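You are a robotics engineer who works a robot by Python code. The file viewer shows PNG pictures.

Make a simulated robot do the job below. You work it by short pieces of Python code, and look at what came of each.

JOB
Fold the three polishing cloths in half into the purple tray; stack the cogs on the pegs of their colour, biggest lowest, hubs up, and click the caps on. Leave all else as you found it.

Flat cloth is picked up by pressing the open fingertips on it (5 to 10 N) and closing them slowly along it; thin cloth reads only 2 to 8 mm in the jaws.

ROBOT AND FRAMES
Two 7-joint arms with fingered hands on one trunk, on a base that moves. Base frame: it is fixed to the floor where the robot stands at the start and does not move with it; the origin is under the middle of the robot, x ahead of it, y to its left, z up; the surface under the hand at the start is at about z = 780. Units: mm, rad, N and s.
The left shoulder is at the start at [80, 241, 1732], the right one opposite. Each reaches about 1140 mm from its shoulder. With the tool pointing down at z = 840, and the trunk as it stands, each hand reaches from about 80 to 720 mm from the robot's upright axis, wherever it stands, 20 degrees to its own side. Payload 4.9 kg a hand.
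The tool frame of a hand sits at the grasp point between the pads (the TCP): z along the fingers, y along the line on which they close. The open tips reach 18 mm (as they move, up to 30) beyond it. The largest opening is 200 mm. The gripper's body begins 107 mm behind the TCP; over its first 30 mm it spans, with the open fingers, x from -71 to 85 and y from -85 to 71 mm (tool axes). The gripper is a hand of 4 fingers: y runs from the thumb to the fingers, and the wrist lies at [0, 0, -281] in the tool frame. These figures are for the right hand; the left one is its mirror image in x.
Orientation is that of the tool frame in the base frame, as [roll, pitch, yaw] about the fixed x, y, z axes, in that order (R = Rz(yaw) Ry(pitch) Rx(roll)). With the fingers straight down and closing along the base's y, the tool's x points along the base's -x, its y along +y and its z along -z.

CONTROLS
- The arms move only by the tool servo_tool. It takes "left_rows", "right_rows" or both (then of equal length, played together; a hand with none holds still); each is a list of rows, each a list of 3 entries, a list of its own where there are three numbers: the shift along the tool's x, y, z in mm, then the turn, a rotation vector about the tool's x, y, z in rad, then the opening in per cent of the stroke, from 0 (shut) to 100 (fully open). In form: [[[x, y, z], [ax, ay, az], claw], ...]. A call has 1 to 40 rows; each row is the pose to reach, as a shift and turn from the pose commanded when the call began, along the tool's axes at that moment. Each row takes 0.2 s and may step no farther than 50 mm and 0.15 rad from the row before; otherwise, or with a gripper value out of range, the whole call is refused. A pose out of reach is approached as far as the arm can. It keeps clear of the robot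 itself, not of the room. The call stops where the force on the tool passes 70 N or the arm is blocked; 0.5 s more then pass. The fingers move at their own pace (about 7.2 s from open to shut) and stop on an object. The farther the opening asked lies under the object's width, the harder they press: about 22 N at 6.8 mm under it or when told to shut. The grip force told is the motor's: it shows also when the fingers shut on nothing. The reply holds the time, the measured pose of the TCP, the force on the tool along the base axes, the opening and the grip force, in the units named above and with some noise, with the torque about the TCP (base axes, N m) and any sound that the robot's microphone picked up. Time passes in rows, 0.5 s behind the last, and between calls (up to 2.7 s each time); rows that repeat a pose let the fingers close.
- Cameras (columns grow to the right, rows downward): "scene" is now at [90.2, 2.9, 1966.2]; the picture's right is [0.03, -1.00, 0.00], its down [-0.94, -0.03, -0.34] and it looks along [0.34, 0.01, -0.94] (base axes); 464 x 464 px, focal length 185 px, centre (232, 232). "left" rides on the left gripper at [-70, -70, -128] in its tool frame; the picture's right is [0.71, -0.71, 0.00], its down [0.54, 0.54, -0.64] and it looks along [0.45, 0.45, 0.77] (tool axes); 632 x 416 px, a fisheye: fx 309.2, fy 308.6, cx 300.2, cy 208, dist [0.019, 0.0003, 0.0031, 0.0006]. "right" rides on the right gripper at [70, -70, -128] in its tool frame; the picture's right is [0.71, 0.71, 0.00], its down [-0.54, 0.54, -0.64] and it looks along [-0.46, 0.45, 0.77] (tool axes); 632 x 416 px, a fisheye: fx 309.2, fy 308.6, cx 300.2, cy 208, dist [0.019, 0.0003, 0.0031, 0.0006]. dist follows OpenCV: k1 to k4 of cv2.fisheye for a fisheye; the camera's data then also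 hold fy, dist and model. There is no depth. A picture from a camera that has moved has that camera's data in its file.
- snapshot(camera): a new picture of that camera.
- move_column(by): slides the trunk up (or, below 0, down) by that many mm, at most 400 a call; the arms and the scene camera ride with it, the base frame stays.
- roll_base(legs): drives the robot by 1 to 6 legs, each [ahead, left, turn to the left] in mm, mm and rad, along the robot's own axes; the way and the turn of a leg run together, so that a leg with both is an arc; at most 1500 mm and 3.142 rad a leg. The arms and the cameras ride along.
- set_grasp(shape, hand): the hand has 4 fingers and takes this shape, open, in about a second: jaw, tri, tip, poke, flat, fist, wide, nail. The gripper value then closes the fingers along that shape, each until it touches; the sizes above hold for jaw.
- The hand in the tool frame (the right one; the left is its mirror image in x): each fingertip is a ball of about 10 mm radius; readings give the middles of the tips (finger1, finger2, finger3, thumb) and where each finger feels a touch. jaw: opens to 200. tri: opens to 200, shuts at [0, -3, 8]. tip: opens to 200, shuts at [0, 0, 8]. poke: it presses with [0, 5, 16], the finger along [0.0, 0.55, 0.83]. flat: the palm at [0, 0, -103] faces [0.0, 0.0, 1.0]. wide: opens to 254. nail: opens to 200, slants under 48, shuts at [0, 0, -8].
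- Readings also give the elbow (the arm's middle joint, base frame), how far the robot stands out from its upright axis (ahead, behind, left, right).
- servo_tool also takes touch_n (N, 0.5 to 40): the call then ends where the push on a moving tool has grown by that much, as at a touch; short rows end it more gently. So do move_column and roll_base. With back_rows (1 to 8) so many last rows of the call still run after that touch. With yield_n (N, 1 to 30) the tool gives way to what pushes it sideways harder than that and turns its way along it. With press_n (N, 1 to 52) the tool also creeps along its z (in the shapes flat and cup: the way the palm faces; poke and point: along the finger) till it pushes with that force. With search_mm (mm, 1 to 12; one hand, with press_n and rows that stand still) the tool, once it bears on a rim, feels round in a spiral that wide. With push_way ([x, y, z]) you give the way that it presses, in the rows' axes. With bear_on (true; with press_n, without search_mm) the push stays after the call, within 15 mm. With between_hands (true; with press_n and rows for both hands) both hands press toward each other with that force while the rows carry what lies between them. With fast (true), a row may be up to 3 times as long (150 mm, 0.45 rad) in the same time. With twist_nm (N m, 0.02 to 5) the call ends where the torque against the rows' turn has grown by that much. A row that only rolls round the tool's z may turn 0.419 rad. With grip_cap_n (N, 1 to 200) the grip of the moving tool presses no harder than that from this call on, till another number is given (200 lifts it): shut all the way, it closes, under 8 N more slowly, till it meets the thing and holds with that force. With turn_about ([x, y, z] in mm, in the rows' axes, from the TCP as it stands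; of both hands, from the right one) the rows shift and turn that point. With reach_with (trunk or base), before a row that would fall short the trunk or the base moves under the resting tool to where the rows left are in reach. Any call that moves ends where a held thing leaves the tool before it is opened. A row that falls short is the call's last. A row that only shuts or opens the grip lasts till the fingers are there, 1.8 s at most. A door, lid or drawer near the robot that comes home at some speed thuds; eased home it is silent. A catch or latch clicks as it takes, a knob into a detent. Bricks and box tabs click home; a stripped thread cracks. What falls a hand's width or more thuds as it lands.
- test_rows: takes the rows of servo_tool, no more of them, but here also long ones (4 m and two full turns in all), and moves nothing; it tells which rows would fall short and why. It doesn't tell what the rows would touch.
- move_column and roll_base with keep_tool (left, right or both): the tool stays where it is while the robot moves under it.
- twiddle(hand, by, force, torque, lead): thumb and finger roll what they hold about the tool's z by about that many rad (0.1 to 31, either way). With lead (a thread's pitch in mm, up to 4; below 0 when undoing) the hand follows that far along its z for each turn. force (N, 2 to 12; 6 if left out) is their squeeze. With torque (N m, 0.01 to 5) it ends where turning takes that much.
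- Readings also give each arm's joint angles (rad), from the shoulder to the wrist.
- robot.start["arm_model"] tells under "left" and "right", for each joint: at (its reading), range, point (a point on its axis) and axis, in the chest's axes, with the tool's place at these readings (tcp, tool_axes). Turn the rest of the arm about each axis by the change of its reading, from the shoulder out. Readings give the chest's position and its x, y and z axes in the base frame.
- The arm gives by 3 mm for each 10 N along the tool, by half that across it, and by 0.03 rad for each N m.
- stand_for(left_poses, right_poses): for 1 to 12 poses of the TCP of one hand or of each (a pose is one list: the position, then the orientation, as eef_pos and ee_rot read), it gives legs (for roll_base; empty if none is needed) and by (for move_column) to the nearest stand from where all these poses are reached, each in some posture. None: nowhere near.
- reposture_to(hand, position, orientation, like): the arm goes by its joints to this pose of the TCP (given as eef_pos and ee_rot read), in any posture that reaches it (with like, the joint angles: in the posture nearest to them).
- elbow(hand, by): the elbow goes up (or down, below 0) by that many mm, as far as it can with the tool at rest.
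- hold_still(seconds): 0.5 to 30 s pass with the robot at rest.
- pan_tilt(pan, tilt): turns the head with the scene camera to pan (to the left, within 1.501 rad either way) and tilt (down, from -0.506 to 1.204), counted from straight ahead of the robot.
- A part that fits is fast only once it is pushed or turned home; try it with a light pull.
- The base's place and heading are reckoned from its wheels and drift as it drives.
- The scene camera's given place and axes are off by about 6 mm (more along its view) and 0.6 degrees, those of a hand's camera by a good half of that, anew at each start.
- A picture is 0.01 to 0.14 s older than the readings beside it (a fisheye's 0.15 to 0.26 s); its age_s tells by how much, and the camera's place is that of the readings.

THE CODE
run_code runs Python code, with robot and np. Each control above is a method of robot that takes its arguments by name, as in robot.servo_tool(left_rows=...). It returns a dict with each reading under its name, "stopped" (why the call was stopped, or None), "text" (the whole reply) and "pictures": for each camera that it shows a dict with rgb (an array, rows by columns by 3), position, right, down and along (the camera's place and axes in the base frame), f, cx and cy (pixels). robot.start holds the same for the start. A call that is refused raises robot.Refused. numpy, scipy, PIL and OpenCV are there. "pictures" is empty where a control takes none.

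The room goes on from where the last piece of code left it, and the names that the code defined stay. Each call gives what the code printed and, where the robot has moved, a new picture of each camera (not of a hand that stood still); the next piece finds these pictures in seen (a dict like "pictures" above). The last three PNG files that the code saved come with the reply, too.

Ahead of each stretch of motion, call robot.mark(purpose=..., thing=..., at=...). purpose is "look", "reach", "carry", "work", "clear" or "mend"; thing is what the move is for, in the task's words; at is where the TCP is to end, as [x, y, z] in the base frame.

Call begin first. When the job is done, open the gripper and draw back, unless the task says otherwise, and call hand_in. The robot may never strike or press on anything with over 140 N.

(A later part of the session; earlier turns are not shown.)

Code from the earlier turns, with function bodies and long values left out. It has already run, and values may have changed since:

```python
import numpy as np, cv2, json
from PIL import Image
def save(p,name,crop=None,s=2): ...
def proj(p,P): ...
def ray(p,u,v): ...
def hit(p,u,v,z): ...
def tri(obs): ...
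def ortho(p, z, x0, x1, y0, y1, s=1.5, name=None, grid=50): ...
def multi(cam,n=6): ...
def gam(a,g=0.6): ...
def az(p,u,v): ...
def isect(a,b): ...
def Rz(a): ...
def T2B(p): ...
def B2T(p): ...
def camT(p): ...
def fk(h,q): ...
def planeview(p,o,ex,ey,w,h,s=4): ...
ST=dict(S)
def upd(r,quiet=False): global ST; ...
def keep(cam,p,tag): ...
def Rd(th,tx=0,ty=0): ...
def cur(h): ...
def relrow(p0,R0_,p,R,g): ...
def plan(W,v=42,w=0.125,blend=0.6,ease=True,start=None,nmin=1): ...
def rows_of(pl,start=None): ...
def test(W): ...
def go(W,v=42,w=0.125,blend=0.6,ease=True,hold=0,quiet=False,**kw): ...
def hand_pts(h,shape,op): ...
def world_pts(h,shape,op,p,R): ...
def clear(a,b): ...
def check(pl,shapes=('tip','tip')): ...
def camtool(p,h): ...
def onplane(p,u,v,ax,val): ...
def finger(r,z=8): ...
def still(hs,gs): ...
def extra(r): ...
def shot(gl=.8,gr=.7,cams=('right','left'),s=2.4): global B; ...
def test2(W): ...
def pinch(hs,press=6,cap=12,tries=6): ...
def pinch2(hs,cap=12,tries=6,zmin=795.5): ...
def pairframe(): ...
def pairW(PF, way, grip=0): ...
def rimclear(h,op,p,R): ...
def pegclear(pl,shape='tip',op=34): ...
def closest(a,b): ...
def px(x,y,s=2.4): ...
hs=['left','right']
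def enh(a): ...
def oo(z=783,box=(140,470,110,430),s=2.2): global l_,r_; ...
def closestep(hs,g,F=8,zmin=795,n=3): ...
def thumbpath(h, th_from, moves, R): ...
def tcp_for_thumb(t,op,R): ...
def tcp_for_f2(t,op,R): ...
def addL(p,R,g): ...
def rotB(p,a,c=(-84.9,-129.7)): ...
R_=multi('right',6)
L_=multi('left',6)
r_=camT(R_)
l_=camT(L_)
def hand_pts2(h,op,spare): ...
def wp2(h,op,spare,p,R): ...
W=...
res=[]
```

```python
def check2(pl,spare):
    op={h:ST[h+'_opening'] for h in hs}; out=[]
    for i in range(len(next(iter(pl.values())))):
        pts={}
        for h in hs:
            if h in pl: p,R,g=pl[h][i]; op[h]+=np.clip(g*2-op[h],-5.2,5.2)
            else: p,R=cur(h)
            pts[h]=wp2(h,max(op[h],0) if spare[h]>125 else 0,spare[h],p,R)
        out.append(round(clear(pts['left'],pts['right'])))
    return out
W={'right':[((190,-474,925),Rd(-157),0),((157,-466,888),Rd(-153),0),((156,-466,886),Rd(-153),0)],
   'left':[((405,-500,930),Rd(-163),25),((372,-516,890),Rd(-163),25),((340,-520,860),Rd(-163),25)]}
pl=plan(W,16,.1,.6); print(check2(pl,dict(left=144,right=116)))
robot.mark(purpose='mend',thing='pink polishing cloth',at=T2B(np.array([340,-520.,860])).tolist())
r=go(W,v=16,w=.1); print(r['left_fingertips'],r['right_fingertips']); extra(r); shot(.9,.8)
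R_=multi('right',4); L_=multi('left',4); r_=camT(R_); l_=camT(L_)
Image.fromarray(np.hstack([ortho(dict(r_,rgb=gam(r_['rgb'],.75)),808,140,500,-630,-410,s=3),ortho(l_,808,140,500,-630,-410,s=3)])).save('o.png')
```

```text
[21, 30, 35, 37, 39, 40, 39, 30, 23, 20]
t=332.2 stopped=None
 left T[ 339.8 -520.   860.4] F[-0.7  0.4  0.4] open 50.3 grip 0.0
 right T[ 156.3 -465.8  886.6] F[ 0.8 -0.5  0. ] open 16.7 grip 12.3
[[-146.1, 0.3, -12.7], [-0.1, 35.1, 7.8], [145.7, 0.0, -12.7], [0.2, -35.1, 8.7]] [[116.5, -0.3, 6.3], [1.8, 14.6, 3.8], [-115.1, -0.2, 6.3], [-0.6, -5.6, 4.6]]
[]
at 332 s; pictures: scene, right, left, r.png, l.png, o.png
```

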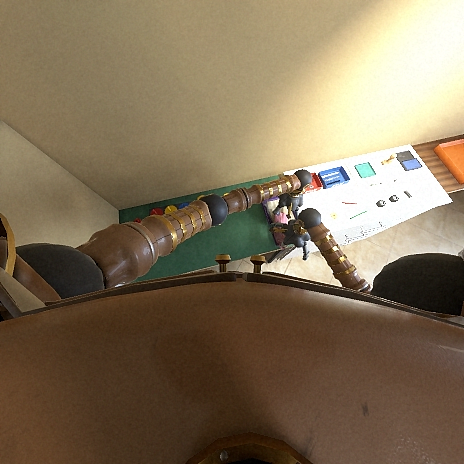

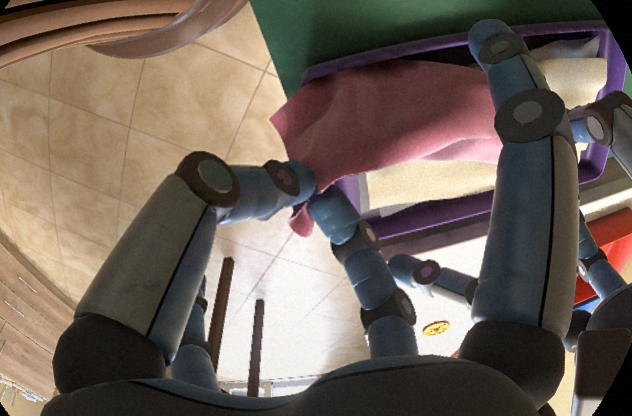

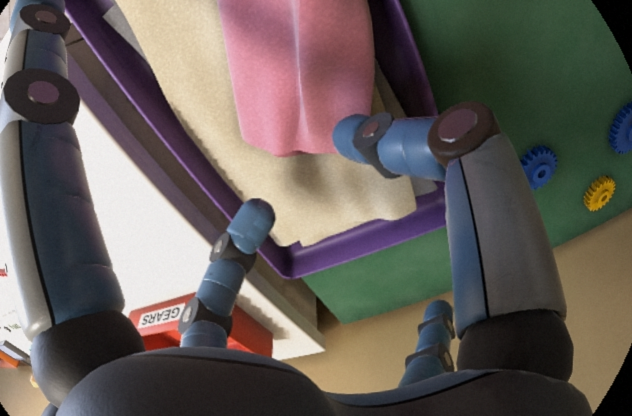

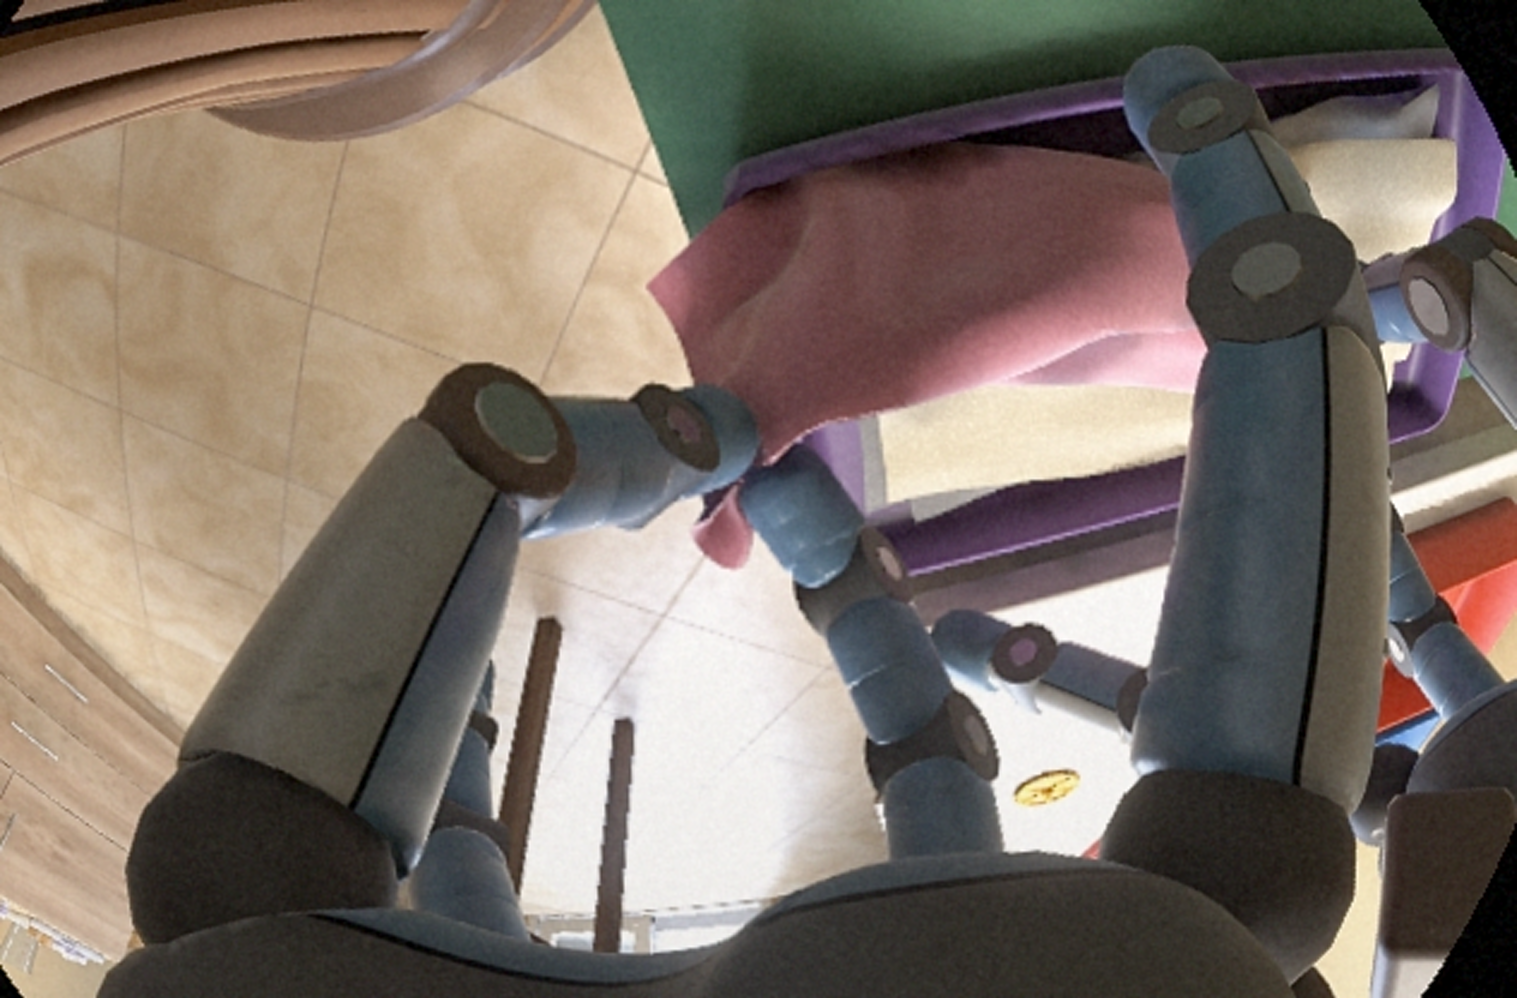

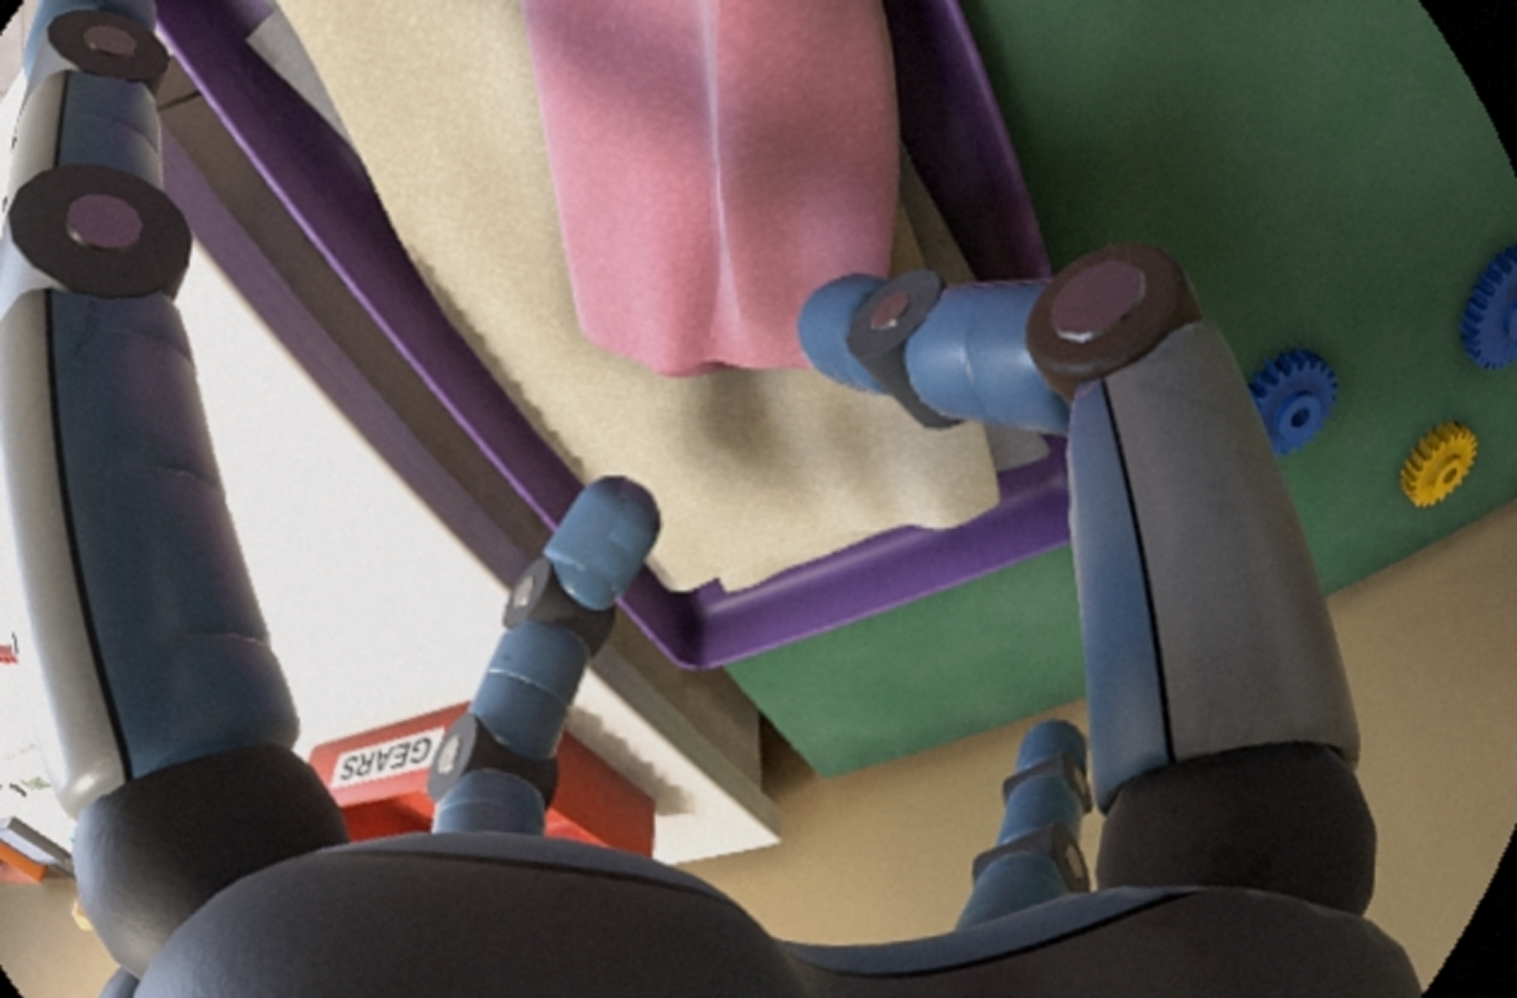

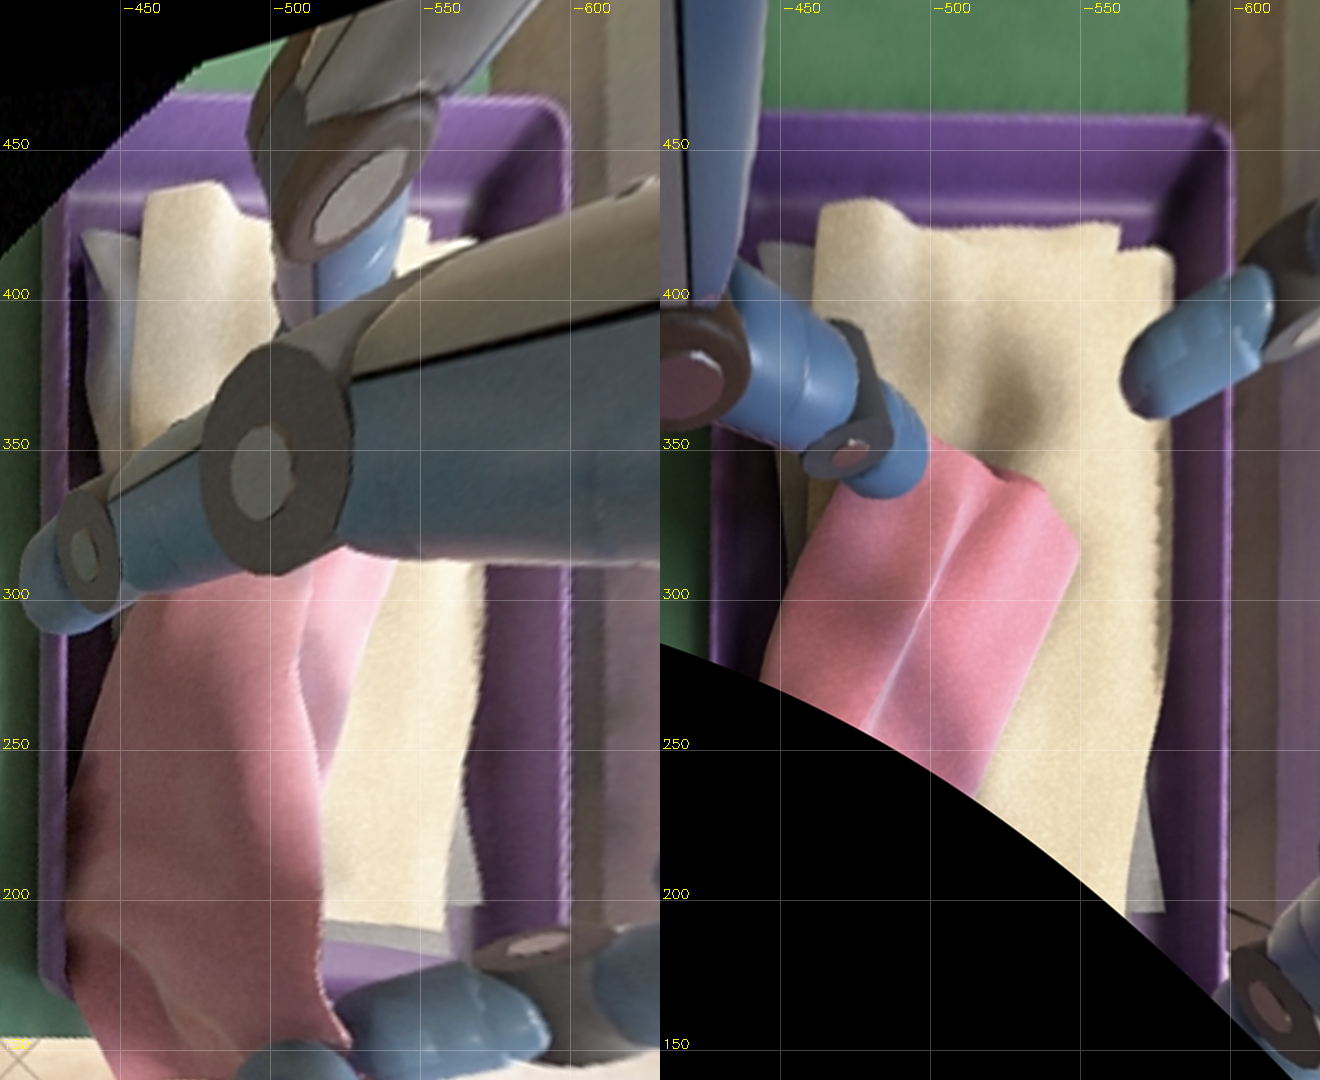

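```python
save(gam(L_['rgb'],1.),'l.png',(200,0,420,200),6)
for z in(805,815,825):
    print(z,{n:hit(l_,*px(x,y),z).round(0)[:2].tolist() for n,(x,y) in dict(mvcorner=(582,335),crest2=(675,375),ridgeEnd=(735,340),ridgeMid=(717,170),ridge0=(708,20),mv1=(560,210),pv1=(893,240),pv0=(893,80)).items()})
res=[]
for thL in(-180,-174,-168):
  Ls=[wp2('left',op,sp,(314,-507,z),Rd(thL)) for op,sp,z in((46,144,860),(46,144,840),(46,144,818),(0,116,818))]
  for thR in(-160,-153,-145):
    for u in(135,145,156):
      for v in(-480,-466,-450):
        for z in(850,868,886):
          d=np.linalg.norm(np.array([u,v,z])-[314,-507,818])
          if d>186: continue
          a=wp2('right',0,116,(u,v,z),Rd(thR))
          res.append((round(min(clear(a,b) for b in Ls)),thL,thR,u,v,z,round(d)))
res.sort(reverse=True)
for t in(-180,-174,-168): print([x for x in res if x[1]==t][:6])
print([x for x in res if x[2:6]==(-153,156,-466,886)])
```

```text
805 {'mvcorner': [317.0, -552.0], 'crest2': [341.0, -535.0], 'ridgeEnd': [339.0, -515.0], 'ridgeMid': [294.0, -496.0], 'ridge0': [260.0, -480.0], 'mv1': [284.0, -536.0], 'pv1': [332.0, -464.0], 'pv0': [293.0, -448.0]}
815 {'mvcorner': [314.0, -547.0], 'crest2': [336.0, -532.0], 'ridgeEnd': [334.0, -513.0], 'ridgeMid': [292.0, -495.0], 'ridge0': [260.0, -480.0], 'mv1': [282.0, -533.0], 'pv1': [327.0, -465.0], 'pv0': [290.0, -449.0]}
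825 {'mvcorner': [310.0, -543.0], 'crest2': [331.0, -529.0], 'ridgeEnd': [330.0, -511.0], 'ridgeMid': [290.0, -494.0], 'ridge0': [259.0, -480.0], 'mv1': [280.0, -529.0], 'pv1': [323.0, -465.0], 'pv0': [288.0, -451.0]}
[(2, -180, -160, 135, -480, 850, 184), (-3, -180, -153, 156, -450, 886, 181), (-3, -180, -153, 135, -480, 850, 184), (-6, -180, -160, 145, -450, 868, 185), (-7, -180, -145, 156, -450, 886, 181), (-7, -180, -145, 145, -480, 886, 184)]
[(0, -174, -153, 156, -450, 886, 181), (-1, -174, -145, 156, -450, 886, 181), (-1, -174, -160, 135, -480, 850, 184), (-2, -174, -153, 145, -450, 868, 185), (-3, -174, -145, 145, -450, 868, 185), (-4, -174, -160, 145, -450, 868, 185)]
[(8, -168, -145, 145, -450, 868, 185), (8, -168, -153, 145, -450, 868, 185), (7, -168, -145, 156, -450, 886, 181), (7, -168, -145, 145, -450, 850, 181), (5, -168, -153, 145, -450, 850, 181), (4, -168, -153, 156, -450, 886, 181)]
[(-9, -168, -153, 156, -466, 886, 177), (-13, -174, -153, 156, -466, 886, 177), (-15, -180, -153, 156, -466, 886, 177)]
at 332 s; pictures: l.png
```

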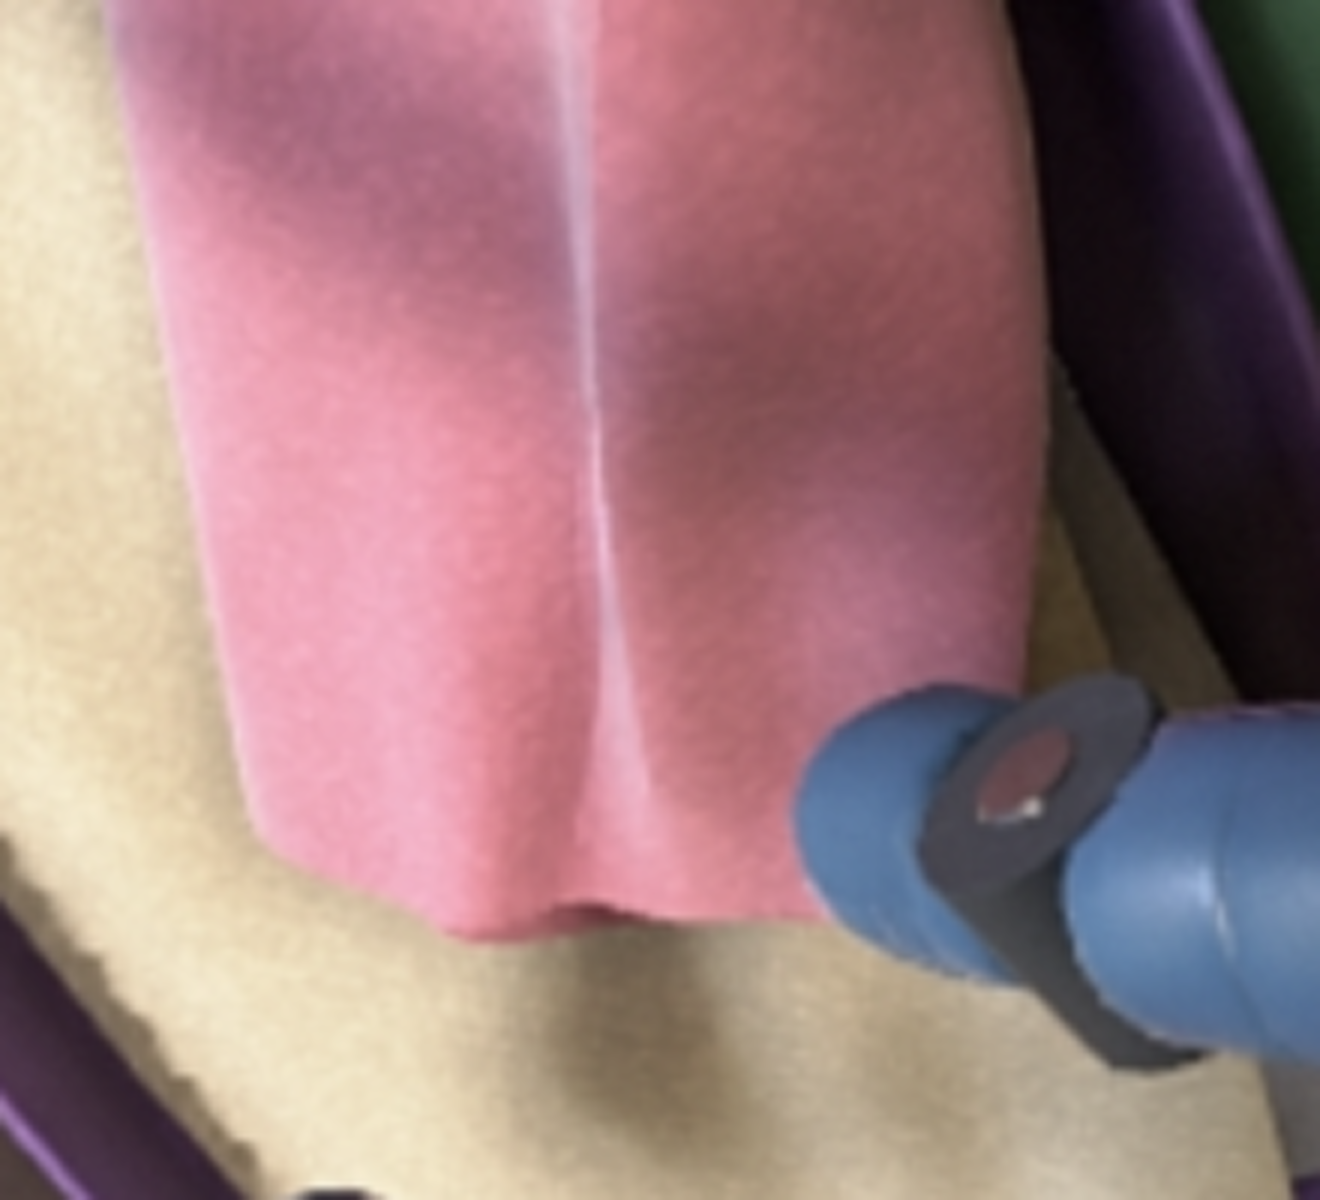

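```python
W={'right':[((138,-490,880),Rd(-157),0),((114,-520,852),Rd(-161),0)],'left':[((342,-520,864),Rd(-165),23),((335,-519,860),Rd(-165),23)]}
pl=plan(W,13,.1,.6); print(check2(pl,dict(left=144,right=116)))
t=robot.test_rows(**rows_of(pl)); print(t['text'][:300])
robot.mark(purpose='mend',thing='pink polishing cloth',at=T2B(np.array([114,-520.,852])).tolist())
r=go(W,v=13,w=.1); print(r['left_fingertips'],r['right_fingertips']); extra(r); shot(.9,.8)
R_=multi('right',4); L_=multi('left',4); r_=camT(R_); l_=camT(L_)
Image.fromarray(np.hstack([ortho(dict(r_,rgb=gam(r_['rgb'],.75)),812,140,500,-630,-410,s=3),ortho(l_,812,140,500,-630,-410,s=3)])).save('o.png')
```

```text
[18, 18, 22, 28, 34, 40, 42, 39]
every row is in reach
left fingertips at the last pose, as now bent (base frame): [[342.0, -479.0, 874.0], [485.0, -433.0, 853.0], [592.0, -327.0, 873.0], [449.0, -373.0, 852.0]]
right fingertips at the last pose, as now bent (base frame): [[350.0, -399.0, 846.0], [266.0, -478.0, 848.0], [162.0, -53
t=334.3 stopped=None
 left T[ 334.9 -519.   859.7] F[0.  0.4 1.1] open 44.9 grip 0.1
 right T[ 114.1 -519.4  851.6] F[1.2 0.9 0.2] open 16.7 grip 12.1
[[-146.1, 0.3, -12.7], [-0.7, 31.9, 7.9], [145.7, 0.0, -12.7], [0.7, -33.2, 8.8]] [[116.5, -0.3, 6.3], [1.8, 14.6, 3.8], [-115.1, -0.2, 6.3], [-0.6, -5.6, 4.6]]
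[]
at 334 s; pictures: scene, right, left, r.png, l.png, o.png
```

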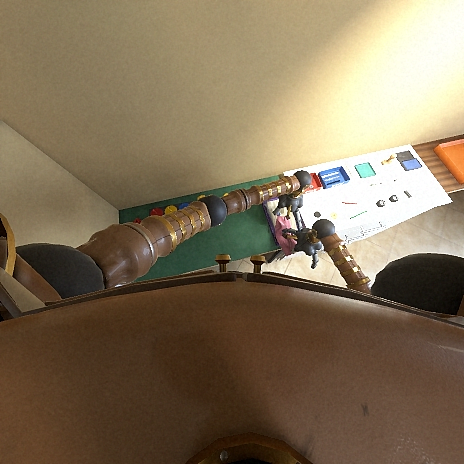

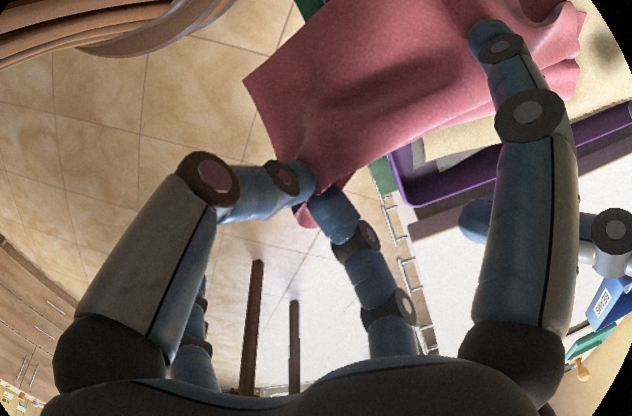

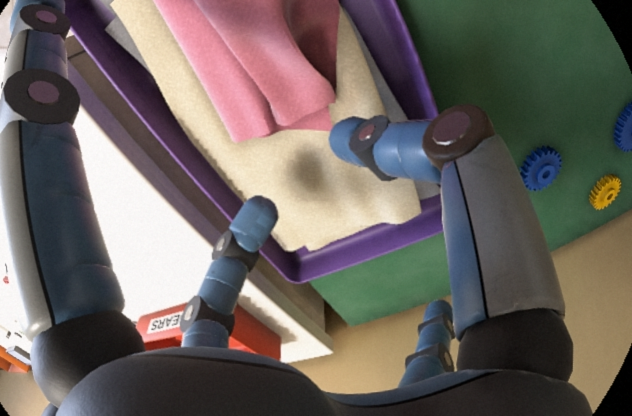

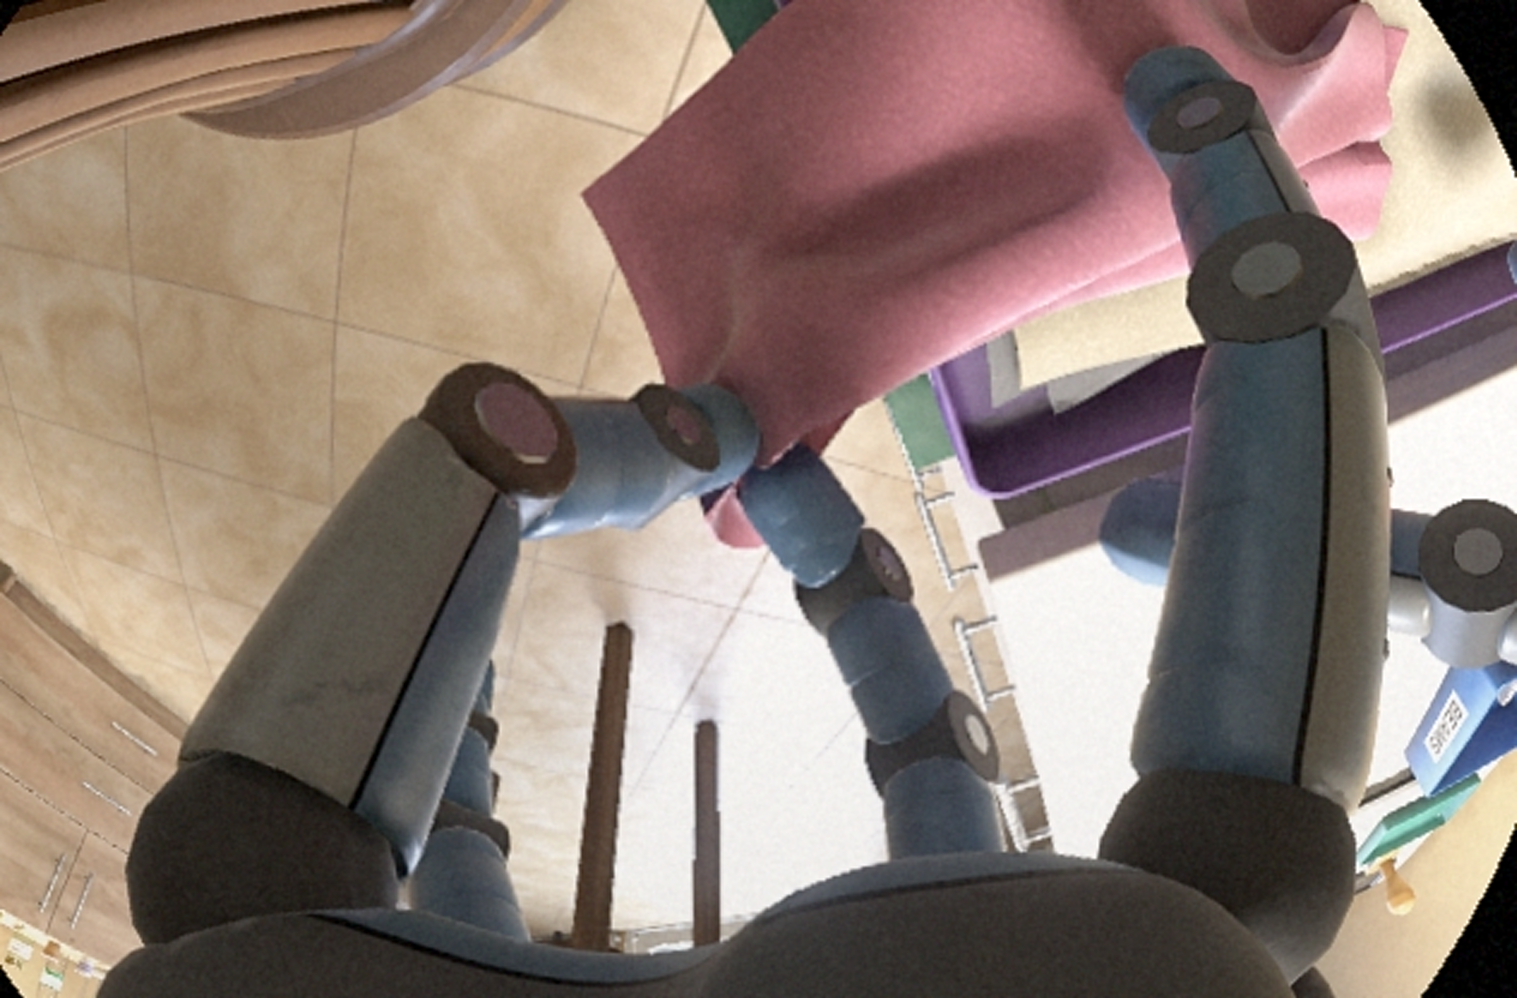

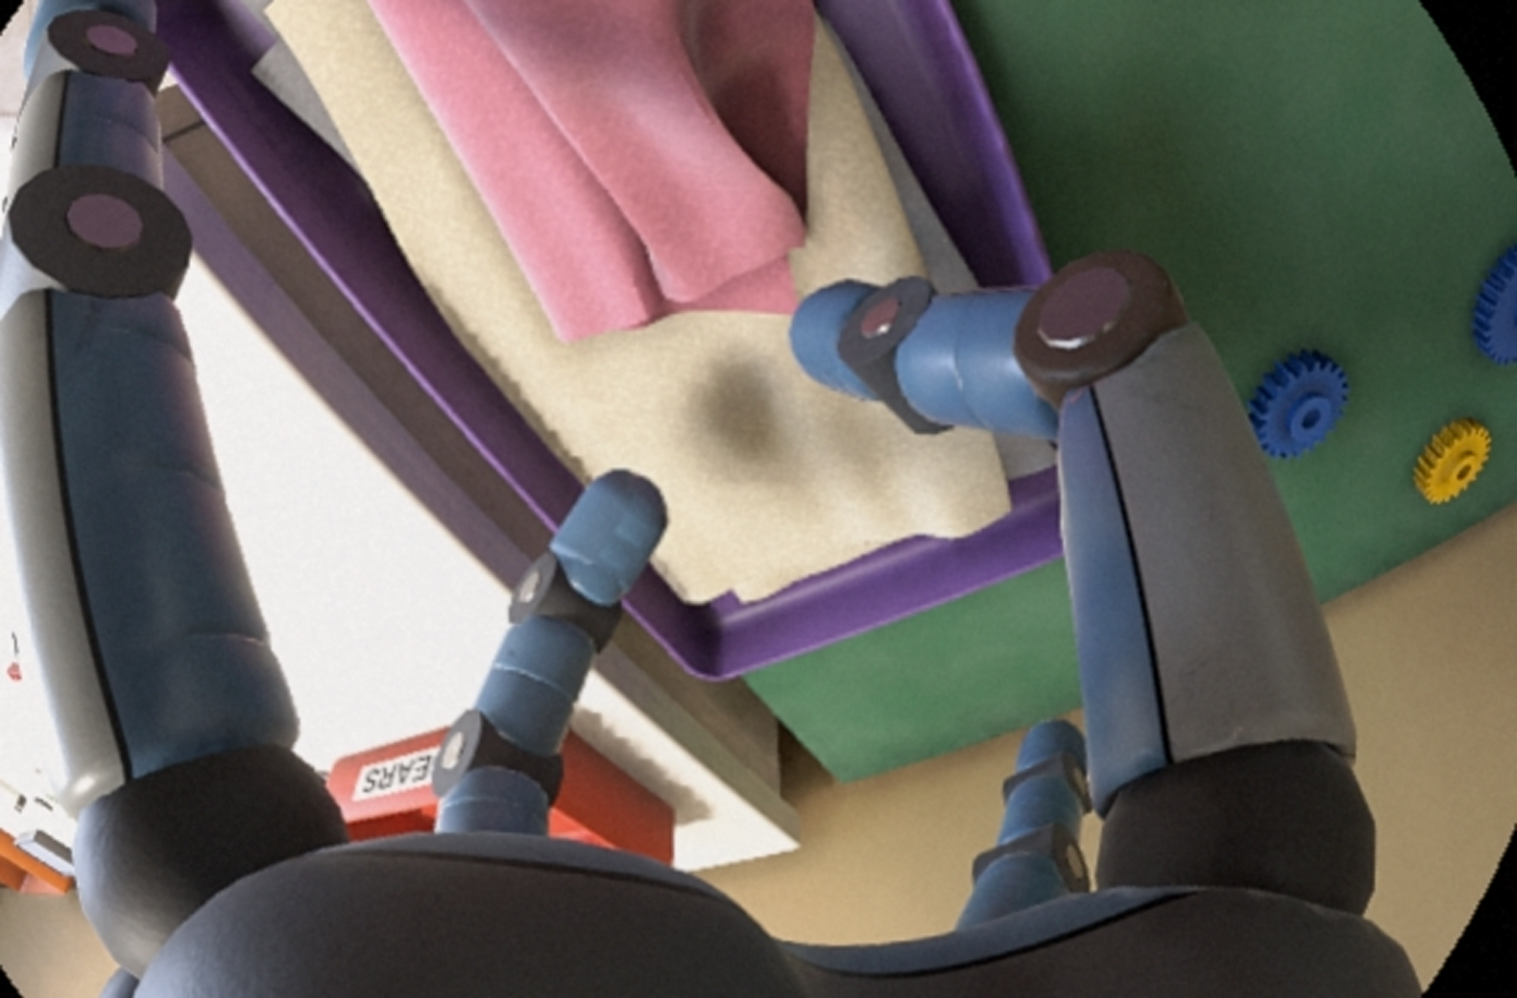

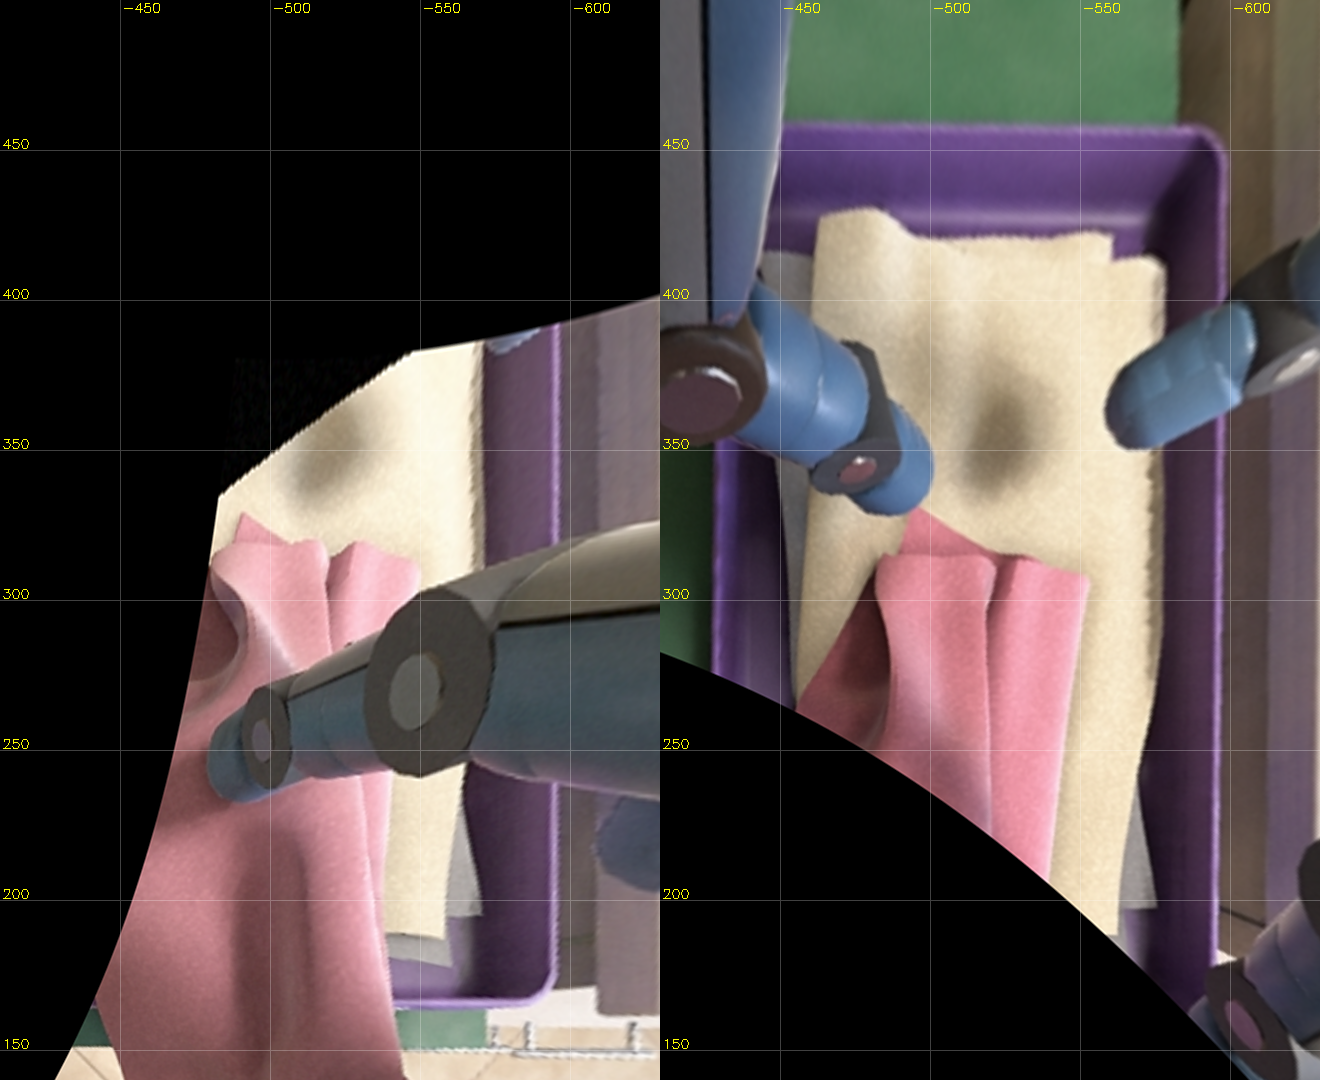

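```python
import inspect
print(cur('left'), cur('right'))
shot(1.0,1.0)
```

```text
(array([ 334.89039571, -518.9922185 ,  859.7       ]), array([[ 0.96561004,  0.25998284, -0.00248278],
       [ 0.25997739, -0.96561192, -0.00231782],
       [-0.003     ,  0.00159265, -0.99999423]])) (array([ 114.06171697, -519.42192361,  851.6       ]), array([[ 9.44076820e-01,  3.29708487e-01,  3.35735440e-03],
       [ 3.29711932e-01, -9.44081446e-01, -5.14455958e-04],
       [ 2.99999550e-03,  1.59264575e-03, -9.99994232e-01]]))
at 334 s; pictures: r.png, l.png
```

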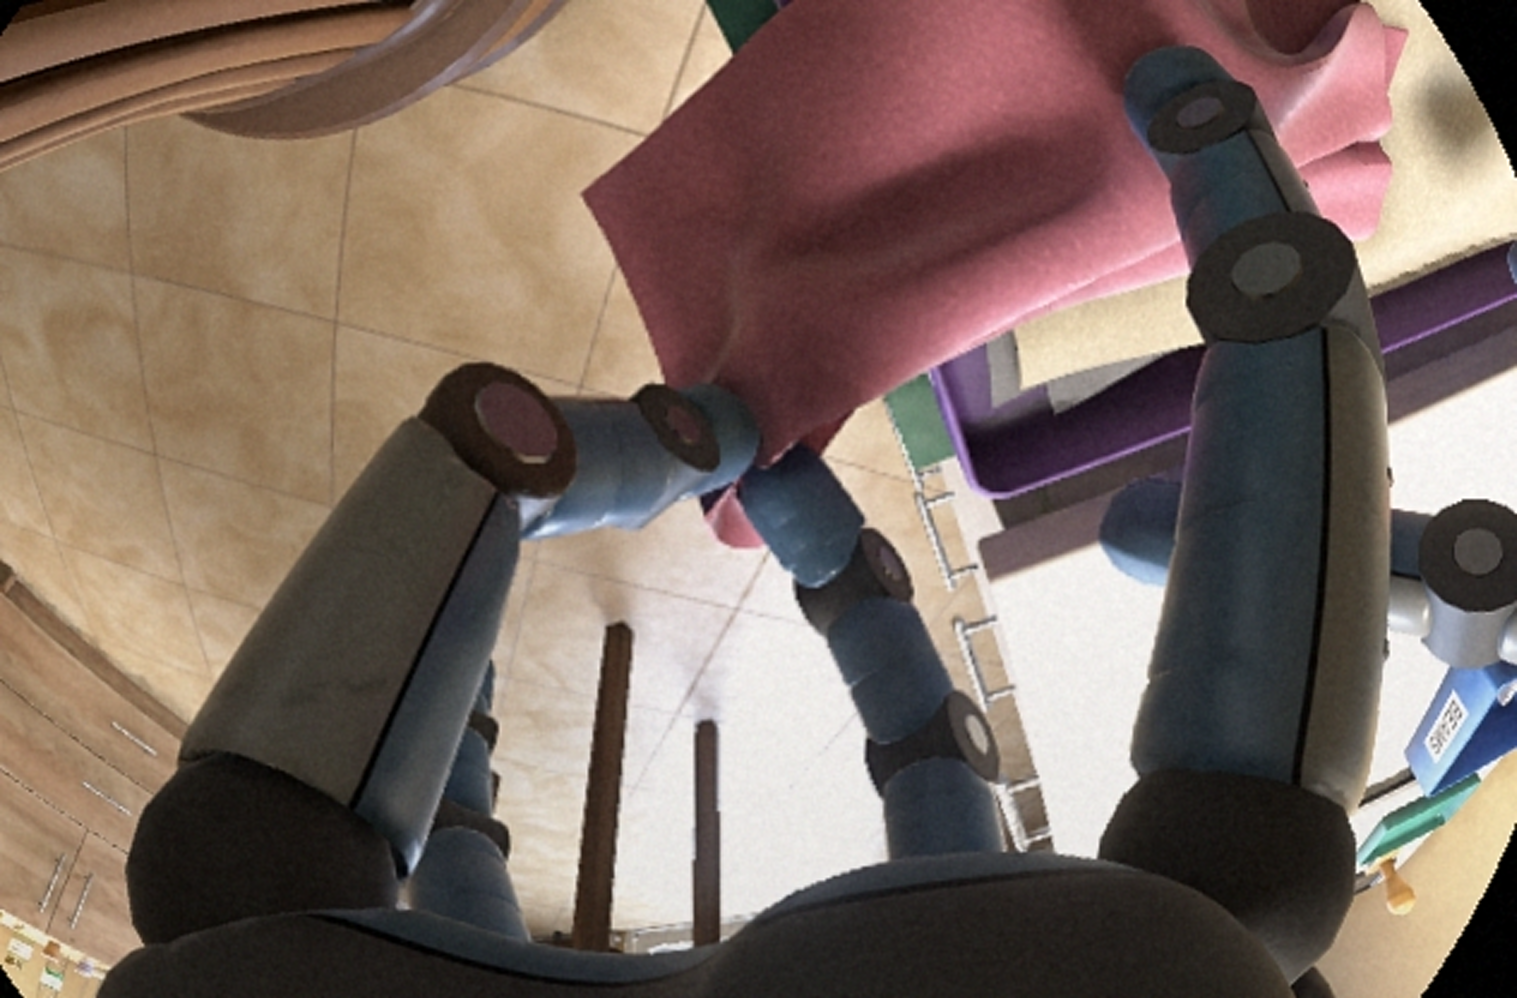

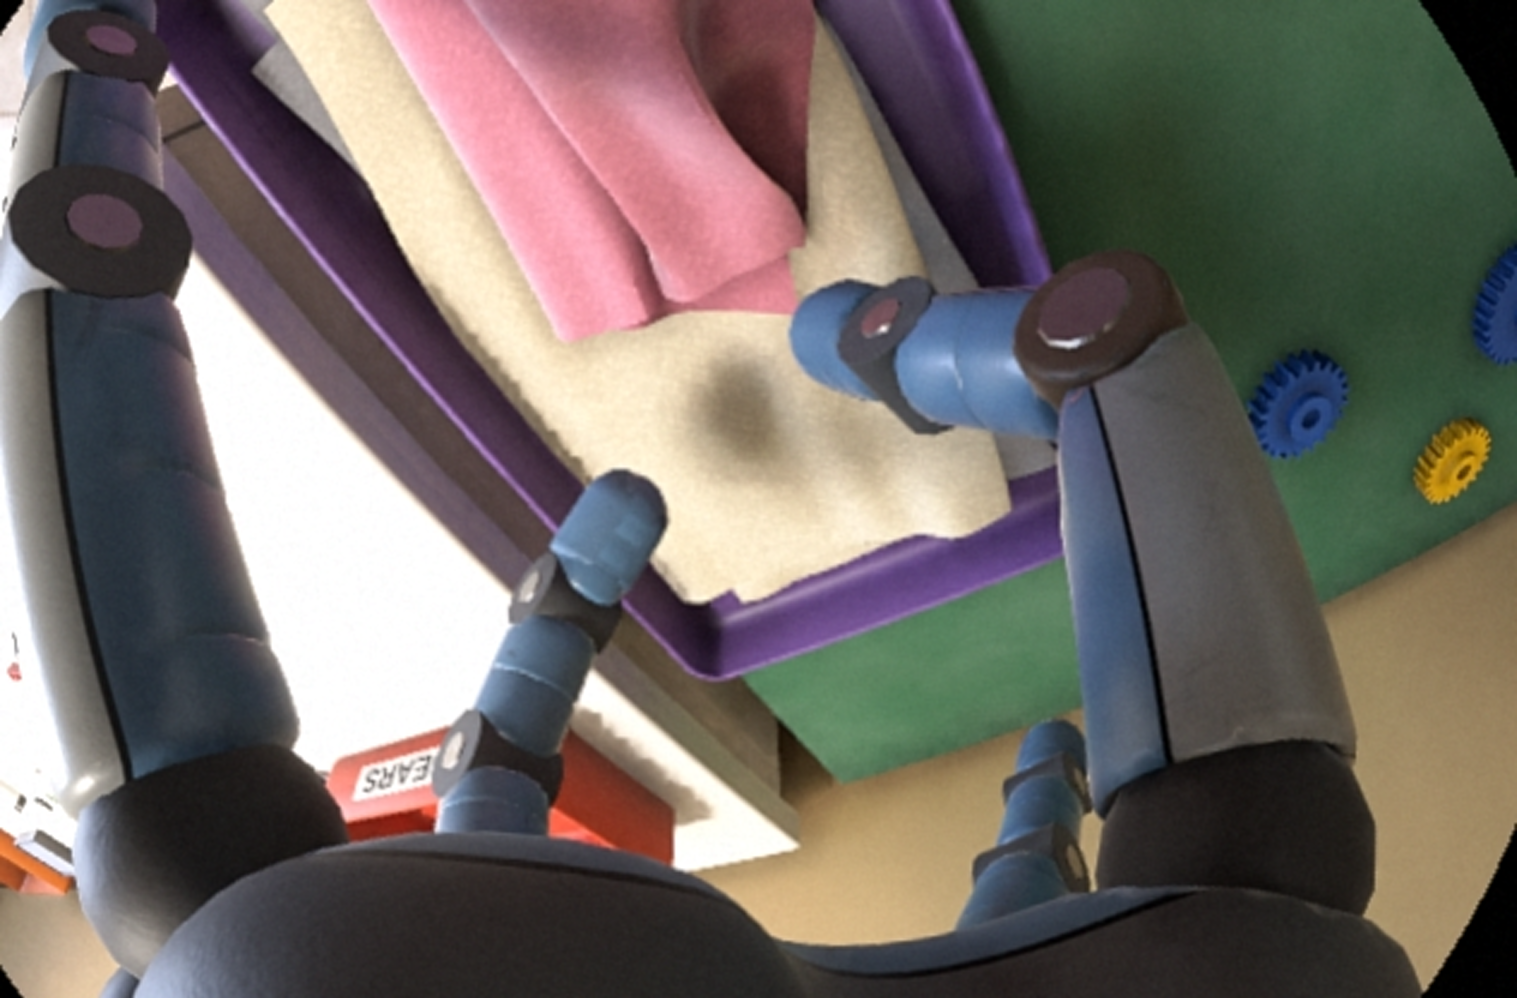

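```python
pR,RR=cur('right')
print(ST['left_fingertips'],ST['right_fingertips'])
for thL in (-175,-170,-165,-160,-155):
    row=[]
    for thR in (-170,-161,-153,-145):
        for (du,dv,dz) in [(0,0,0)]:
            a=wp2('left',45,144,(288,-518,816),Rd(thL)); a2=wp2('left',0,116,(288,-518,816),Rd(thL))
            b=wp2('right',0,116,pR+[du,dv,dz],Rd(thR))
            row.append((round(clear(a,b)),round(clear(a2,b))))
    print(thL,row)
```

```text
[[-146.1, 0.3, -12.7], [-0.7, 31.9, 7.9], [145.7, 0.0, -12.7], [0.7, -33.2, 8.8]] [[116.5, -0.3, 6.3], [1.8, 14.6, 3.8], [-115.1, -0.2, 6.3], [-0.6, -5.6, 4.6]]
-175 [(-4, -3), (10, 12), (7, 7), (5, 5)]
-170 [(2, 3), (6, 6), (0, 0), (-1, -1)]
-165 [(8, 8), (-2, -2), (-7, -7), (-7, -7)]
-160 [(0, 0), (-10, -10), (-13, -13), (-10, -10)]
-155 [(-9, -9), (-17, -17), (-18, -18), (-11, -11)]
at 334 s; pictures: none, as the robot has not moved
```

```python
res=[]
for thL in (-178,-175,-170,-165):
  a=wp2('left',45,144,(288,-518,816),Rd(thL)); a2=wp2('left',0,116,(288,-518,816),Rd(thL))
  for thR in (-170,-165,-161,-153):
    for ty in (-12,-6,0,6,12):
      for dv,dz in [(0,0),(0,-12),(12,0),(12,-12)]:
        b=wp2('right',0,116,pR+[0,dv,dz],Rd(thR,0,ty))
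        res.append((round(min(clear(a,b),clear(a2,b))),thL,thR,ty,dv,dz))
res.sort(reverse=True)
for r in res[:40]: print(r)
print([r for r in res if r[2]==-161 and r[4]==0 and r[5]==0])
print(Rd(-161,0,10)[:,2])
```

```text
(12, -170, -170, 12, 12, -12)
(11, -170, -165, 12, 0, 0)
(11, -170, -165, 6, 0, 0)
(11, -170, -170, 6, 12, -12)
(11, -175, -161, -6, 0, 0)
(11, -178, -165, 0, 12, 0)
(10, -165, -165, 12, 0, -12)
(10, -165, -170, 12, 0, 0)
(10, -165, -170, 12, 0, -12)
(10, -165, -170, 6, 0, -12)
(10, -170, -165, 12, 0, -12)
(10, -170, -165, 6, 0, -12)
(10, -170, -165, 0, 0, 0)
(10, -170, -165, 0, 0, -12)
(10, -175, -161, 6, 0, 0)
(10, -175, -161, 0, 0, 0)
(10, -178, -153, -6, 0, 0)
(10, -178, -165, 12, 12, 0)
(10, -178, -165, 6, 12, 0)
(10, -178, -165, -6, 12, 0)
(9, -165, -170, 6, 0, 0)
(9, -165, -170, 0, 0, -12)
(9, -170, -161, 12, 0, -12)
(9, -170, -161, 6, 0, -12)
(9, -170, -161, 0, 0, -12)
(9, -170, -165, -6, 0, -12)
(9, -170, -170, 0, 12, -12)
(9, -175, -161, 12, 0, 0)
(9, -175, -161, -12, 0, 0)
(9, -175, -165, 12, 12, 0)
(9, -175, -165, 6, 12, 0)
(9, -175, -170, 12, 12, 0)
(9, -178, -153, 6, 0, 0)
(9, -178, -153, 0, 0, 0)
(9, -178, -161, 12, 12, 0)
(9, -178, -161, 6, 12, 0)
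(9, -178, -161, 0, 12, 0)
(8, -165, -165, 6, 0, -12)
(8, -165, -170, 0, 0, 0)
(8, -170, -161, -6, 0, -12)
[(11, -175, -161, -6, 0, 0), (10, -175, -161, 6, 0, 0), (10, -175, -161, 0, 0, 0), (9, -175, -161, 12, 0, 0), (9, -175, -161, -12, 0, 0), (7, -170, -161, 12, 0, 0), (7, -170, -161, 6, 0, 0), (7, -178, -161, 12, 0, 0), (7, -178, -161, 6, 0, 0), (7, -178, -161, 0, 0, 0), (7, -178, -161, -6, 0, 0), (6, -170, -161, 0, 0, 0), (6, -178, -161, -12, 0, 0), (4, -170, -161, -6, 0, 0), (1, -170, -161, -12, 0, 0), (0, -165, -161, 12, 0, 0), (-1, -165, -161, 6, 0, 0), (-2, -165, -161, 0, 0, 0), (-4, -165, -161, -6, 0, 0), (-8, -165, -161, -12, 0, 0)]
[ 0.16418758  0.05653432 -0.98480775]
at 334 s; pictures: none, as the robot has not moved
```

```python
oo(z=816,box=(150,370,-610,-420),s=4.0)
```

```text
at 334 s; pictures: o.png
```

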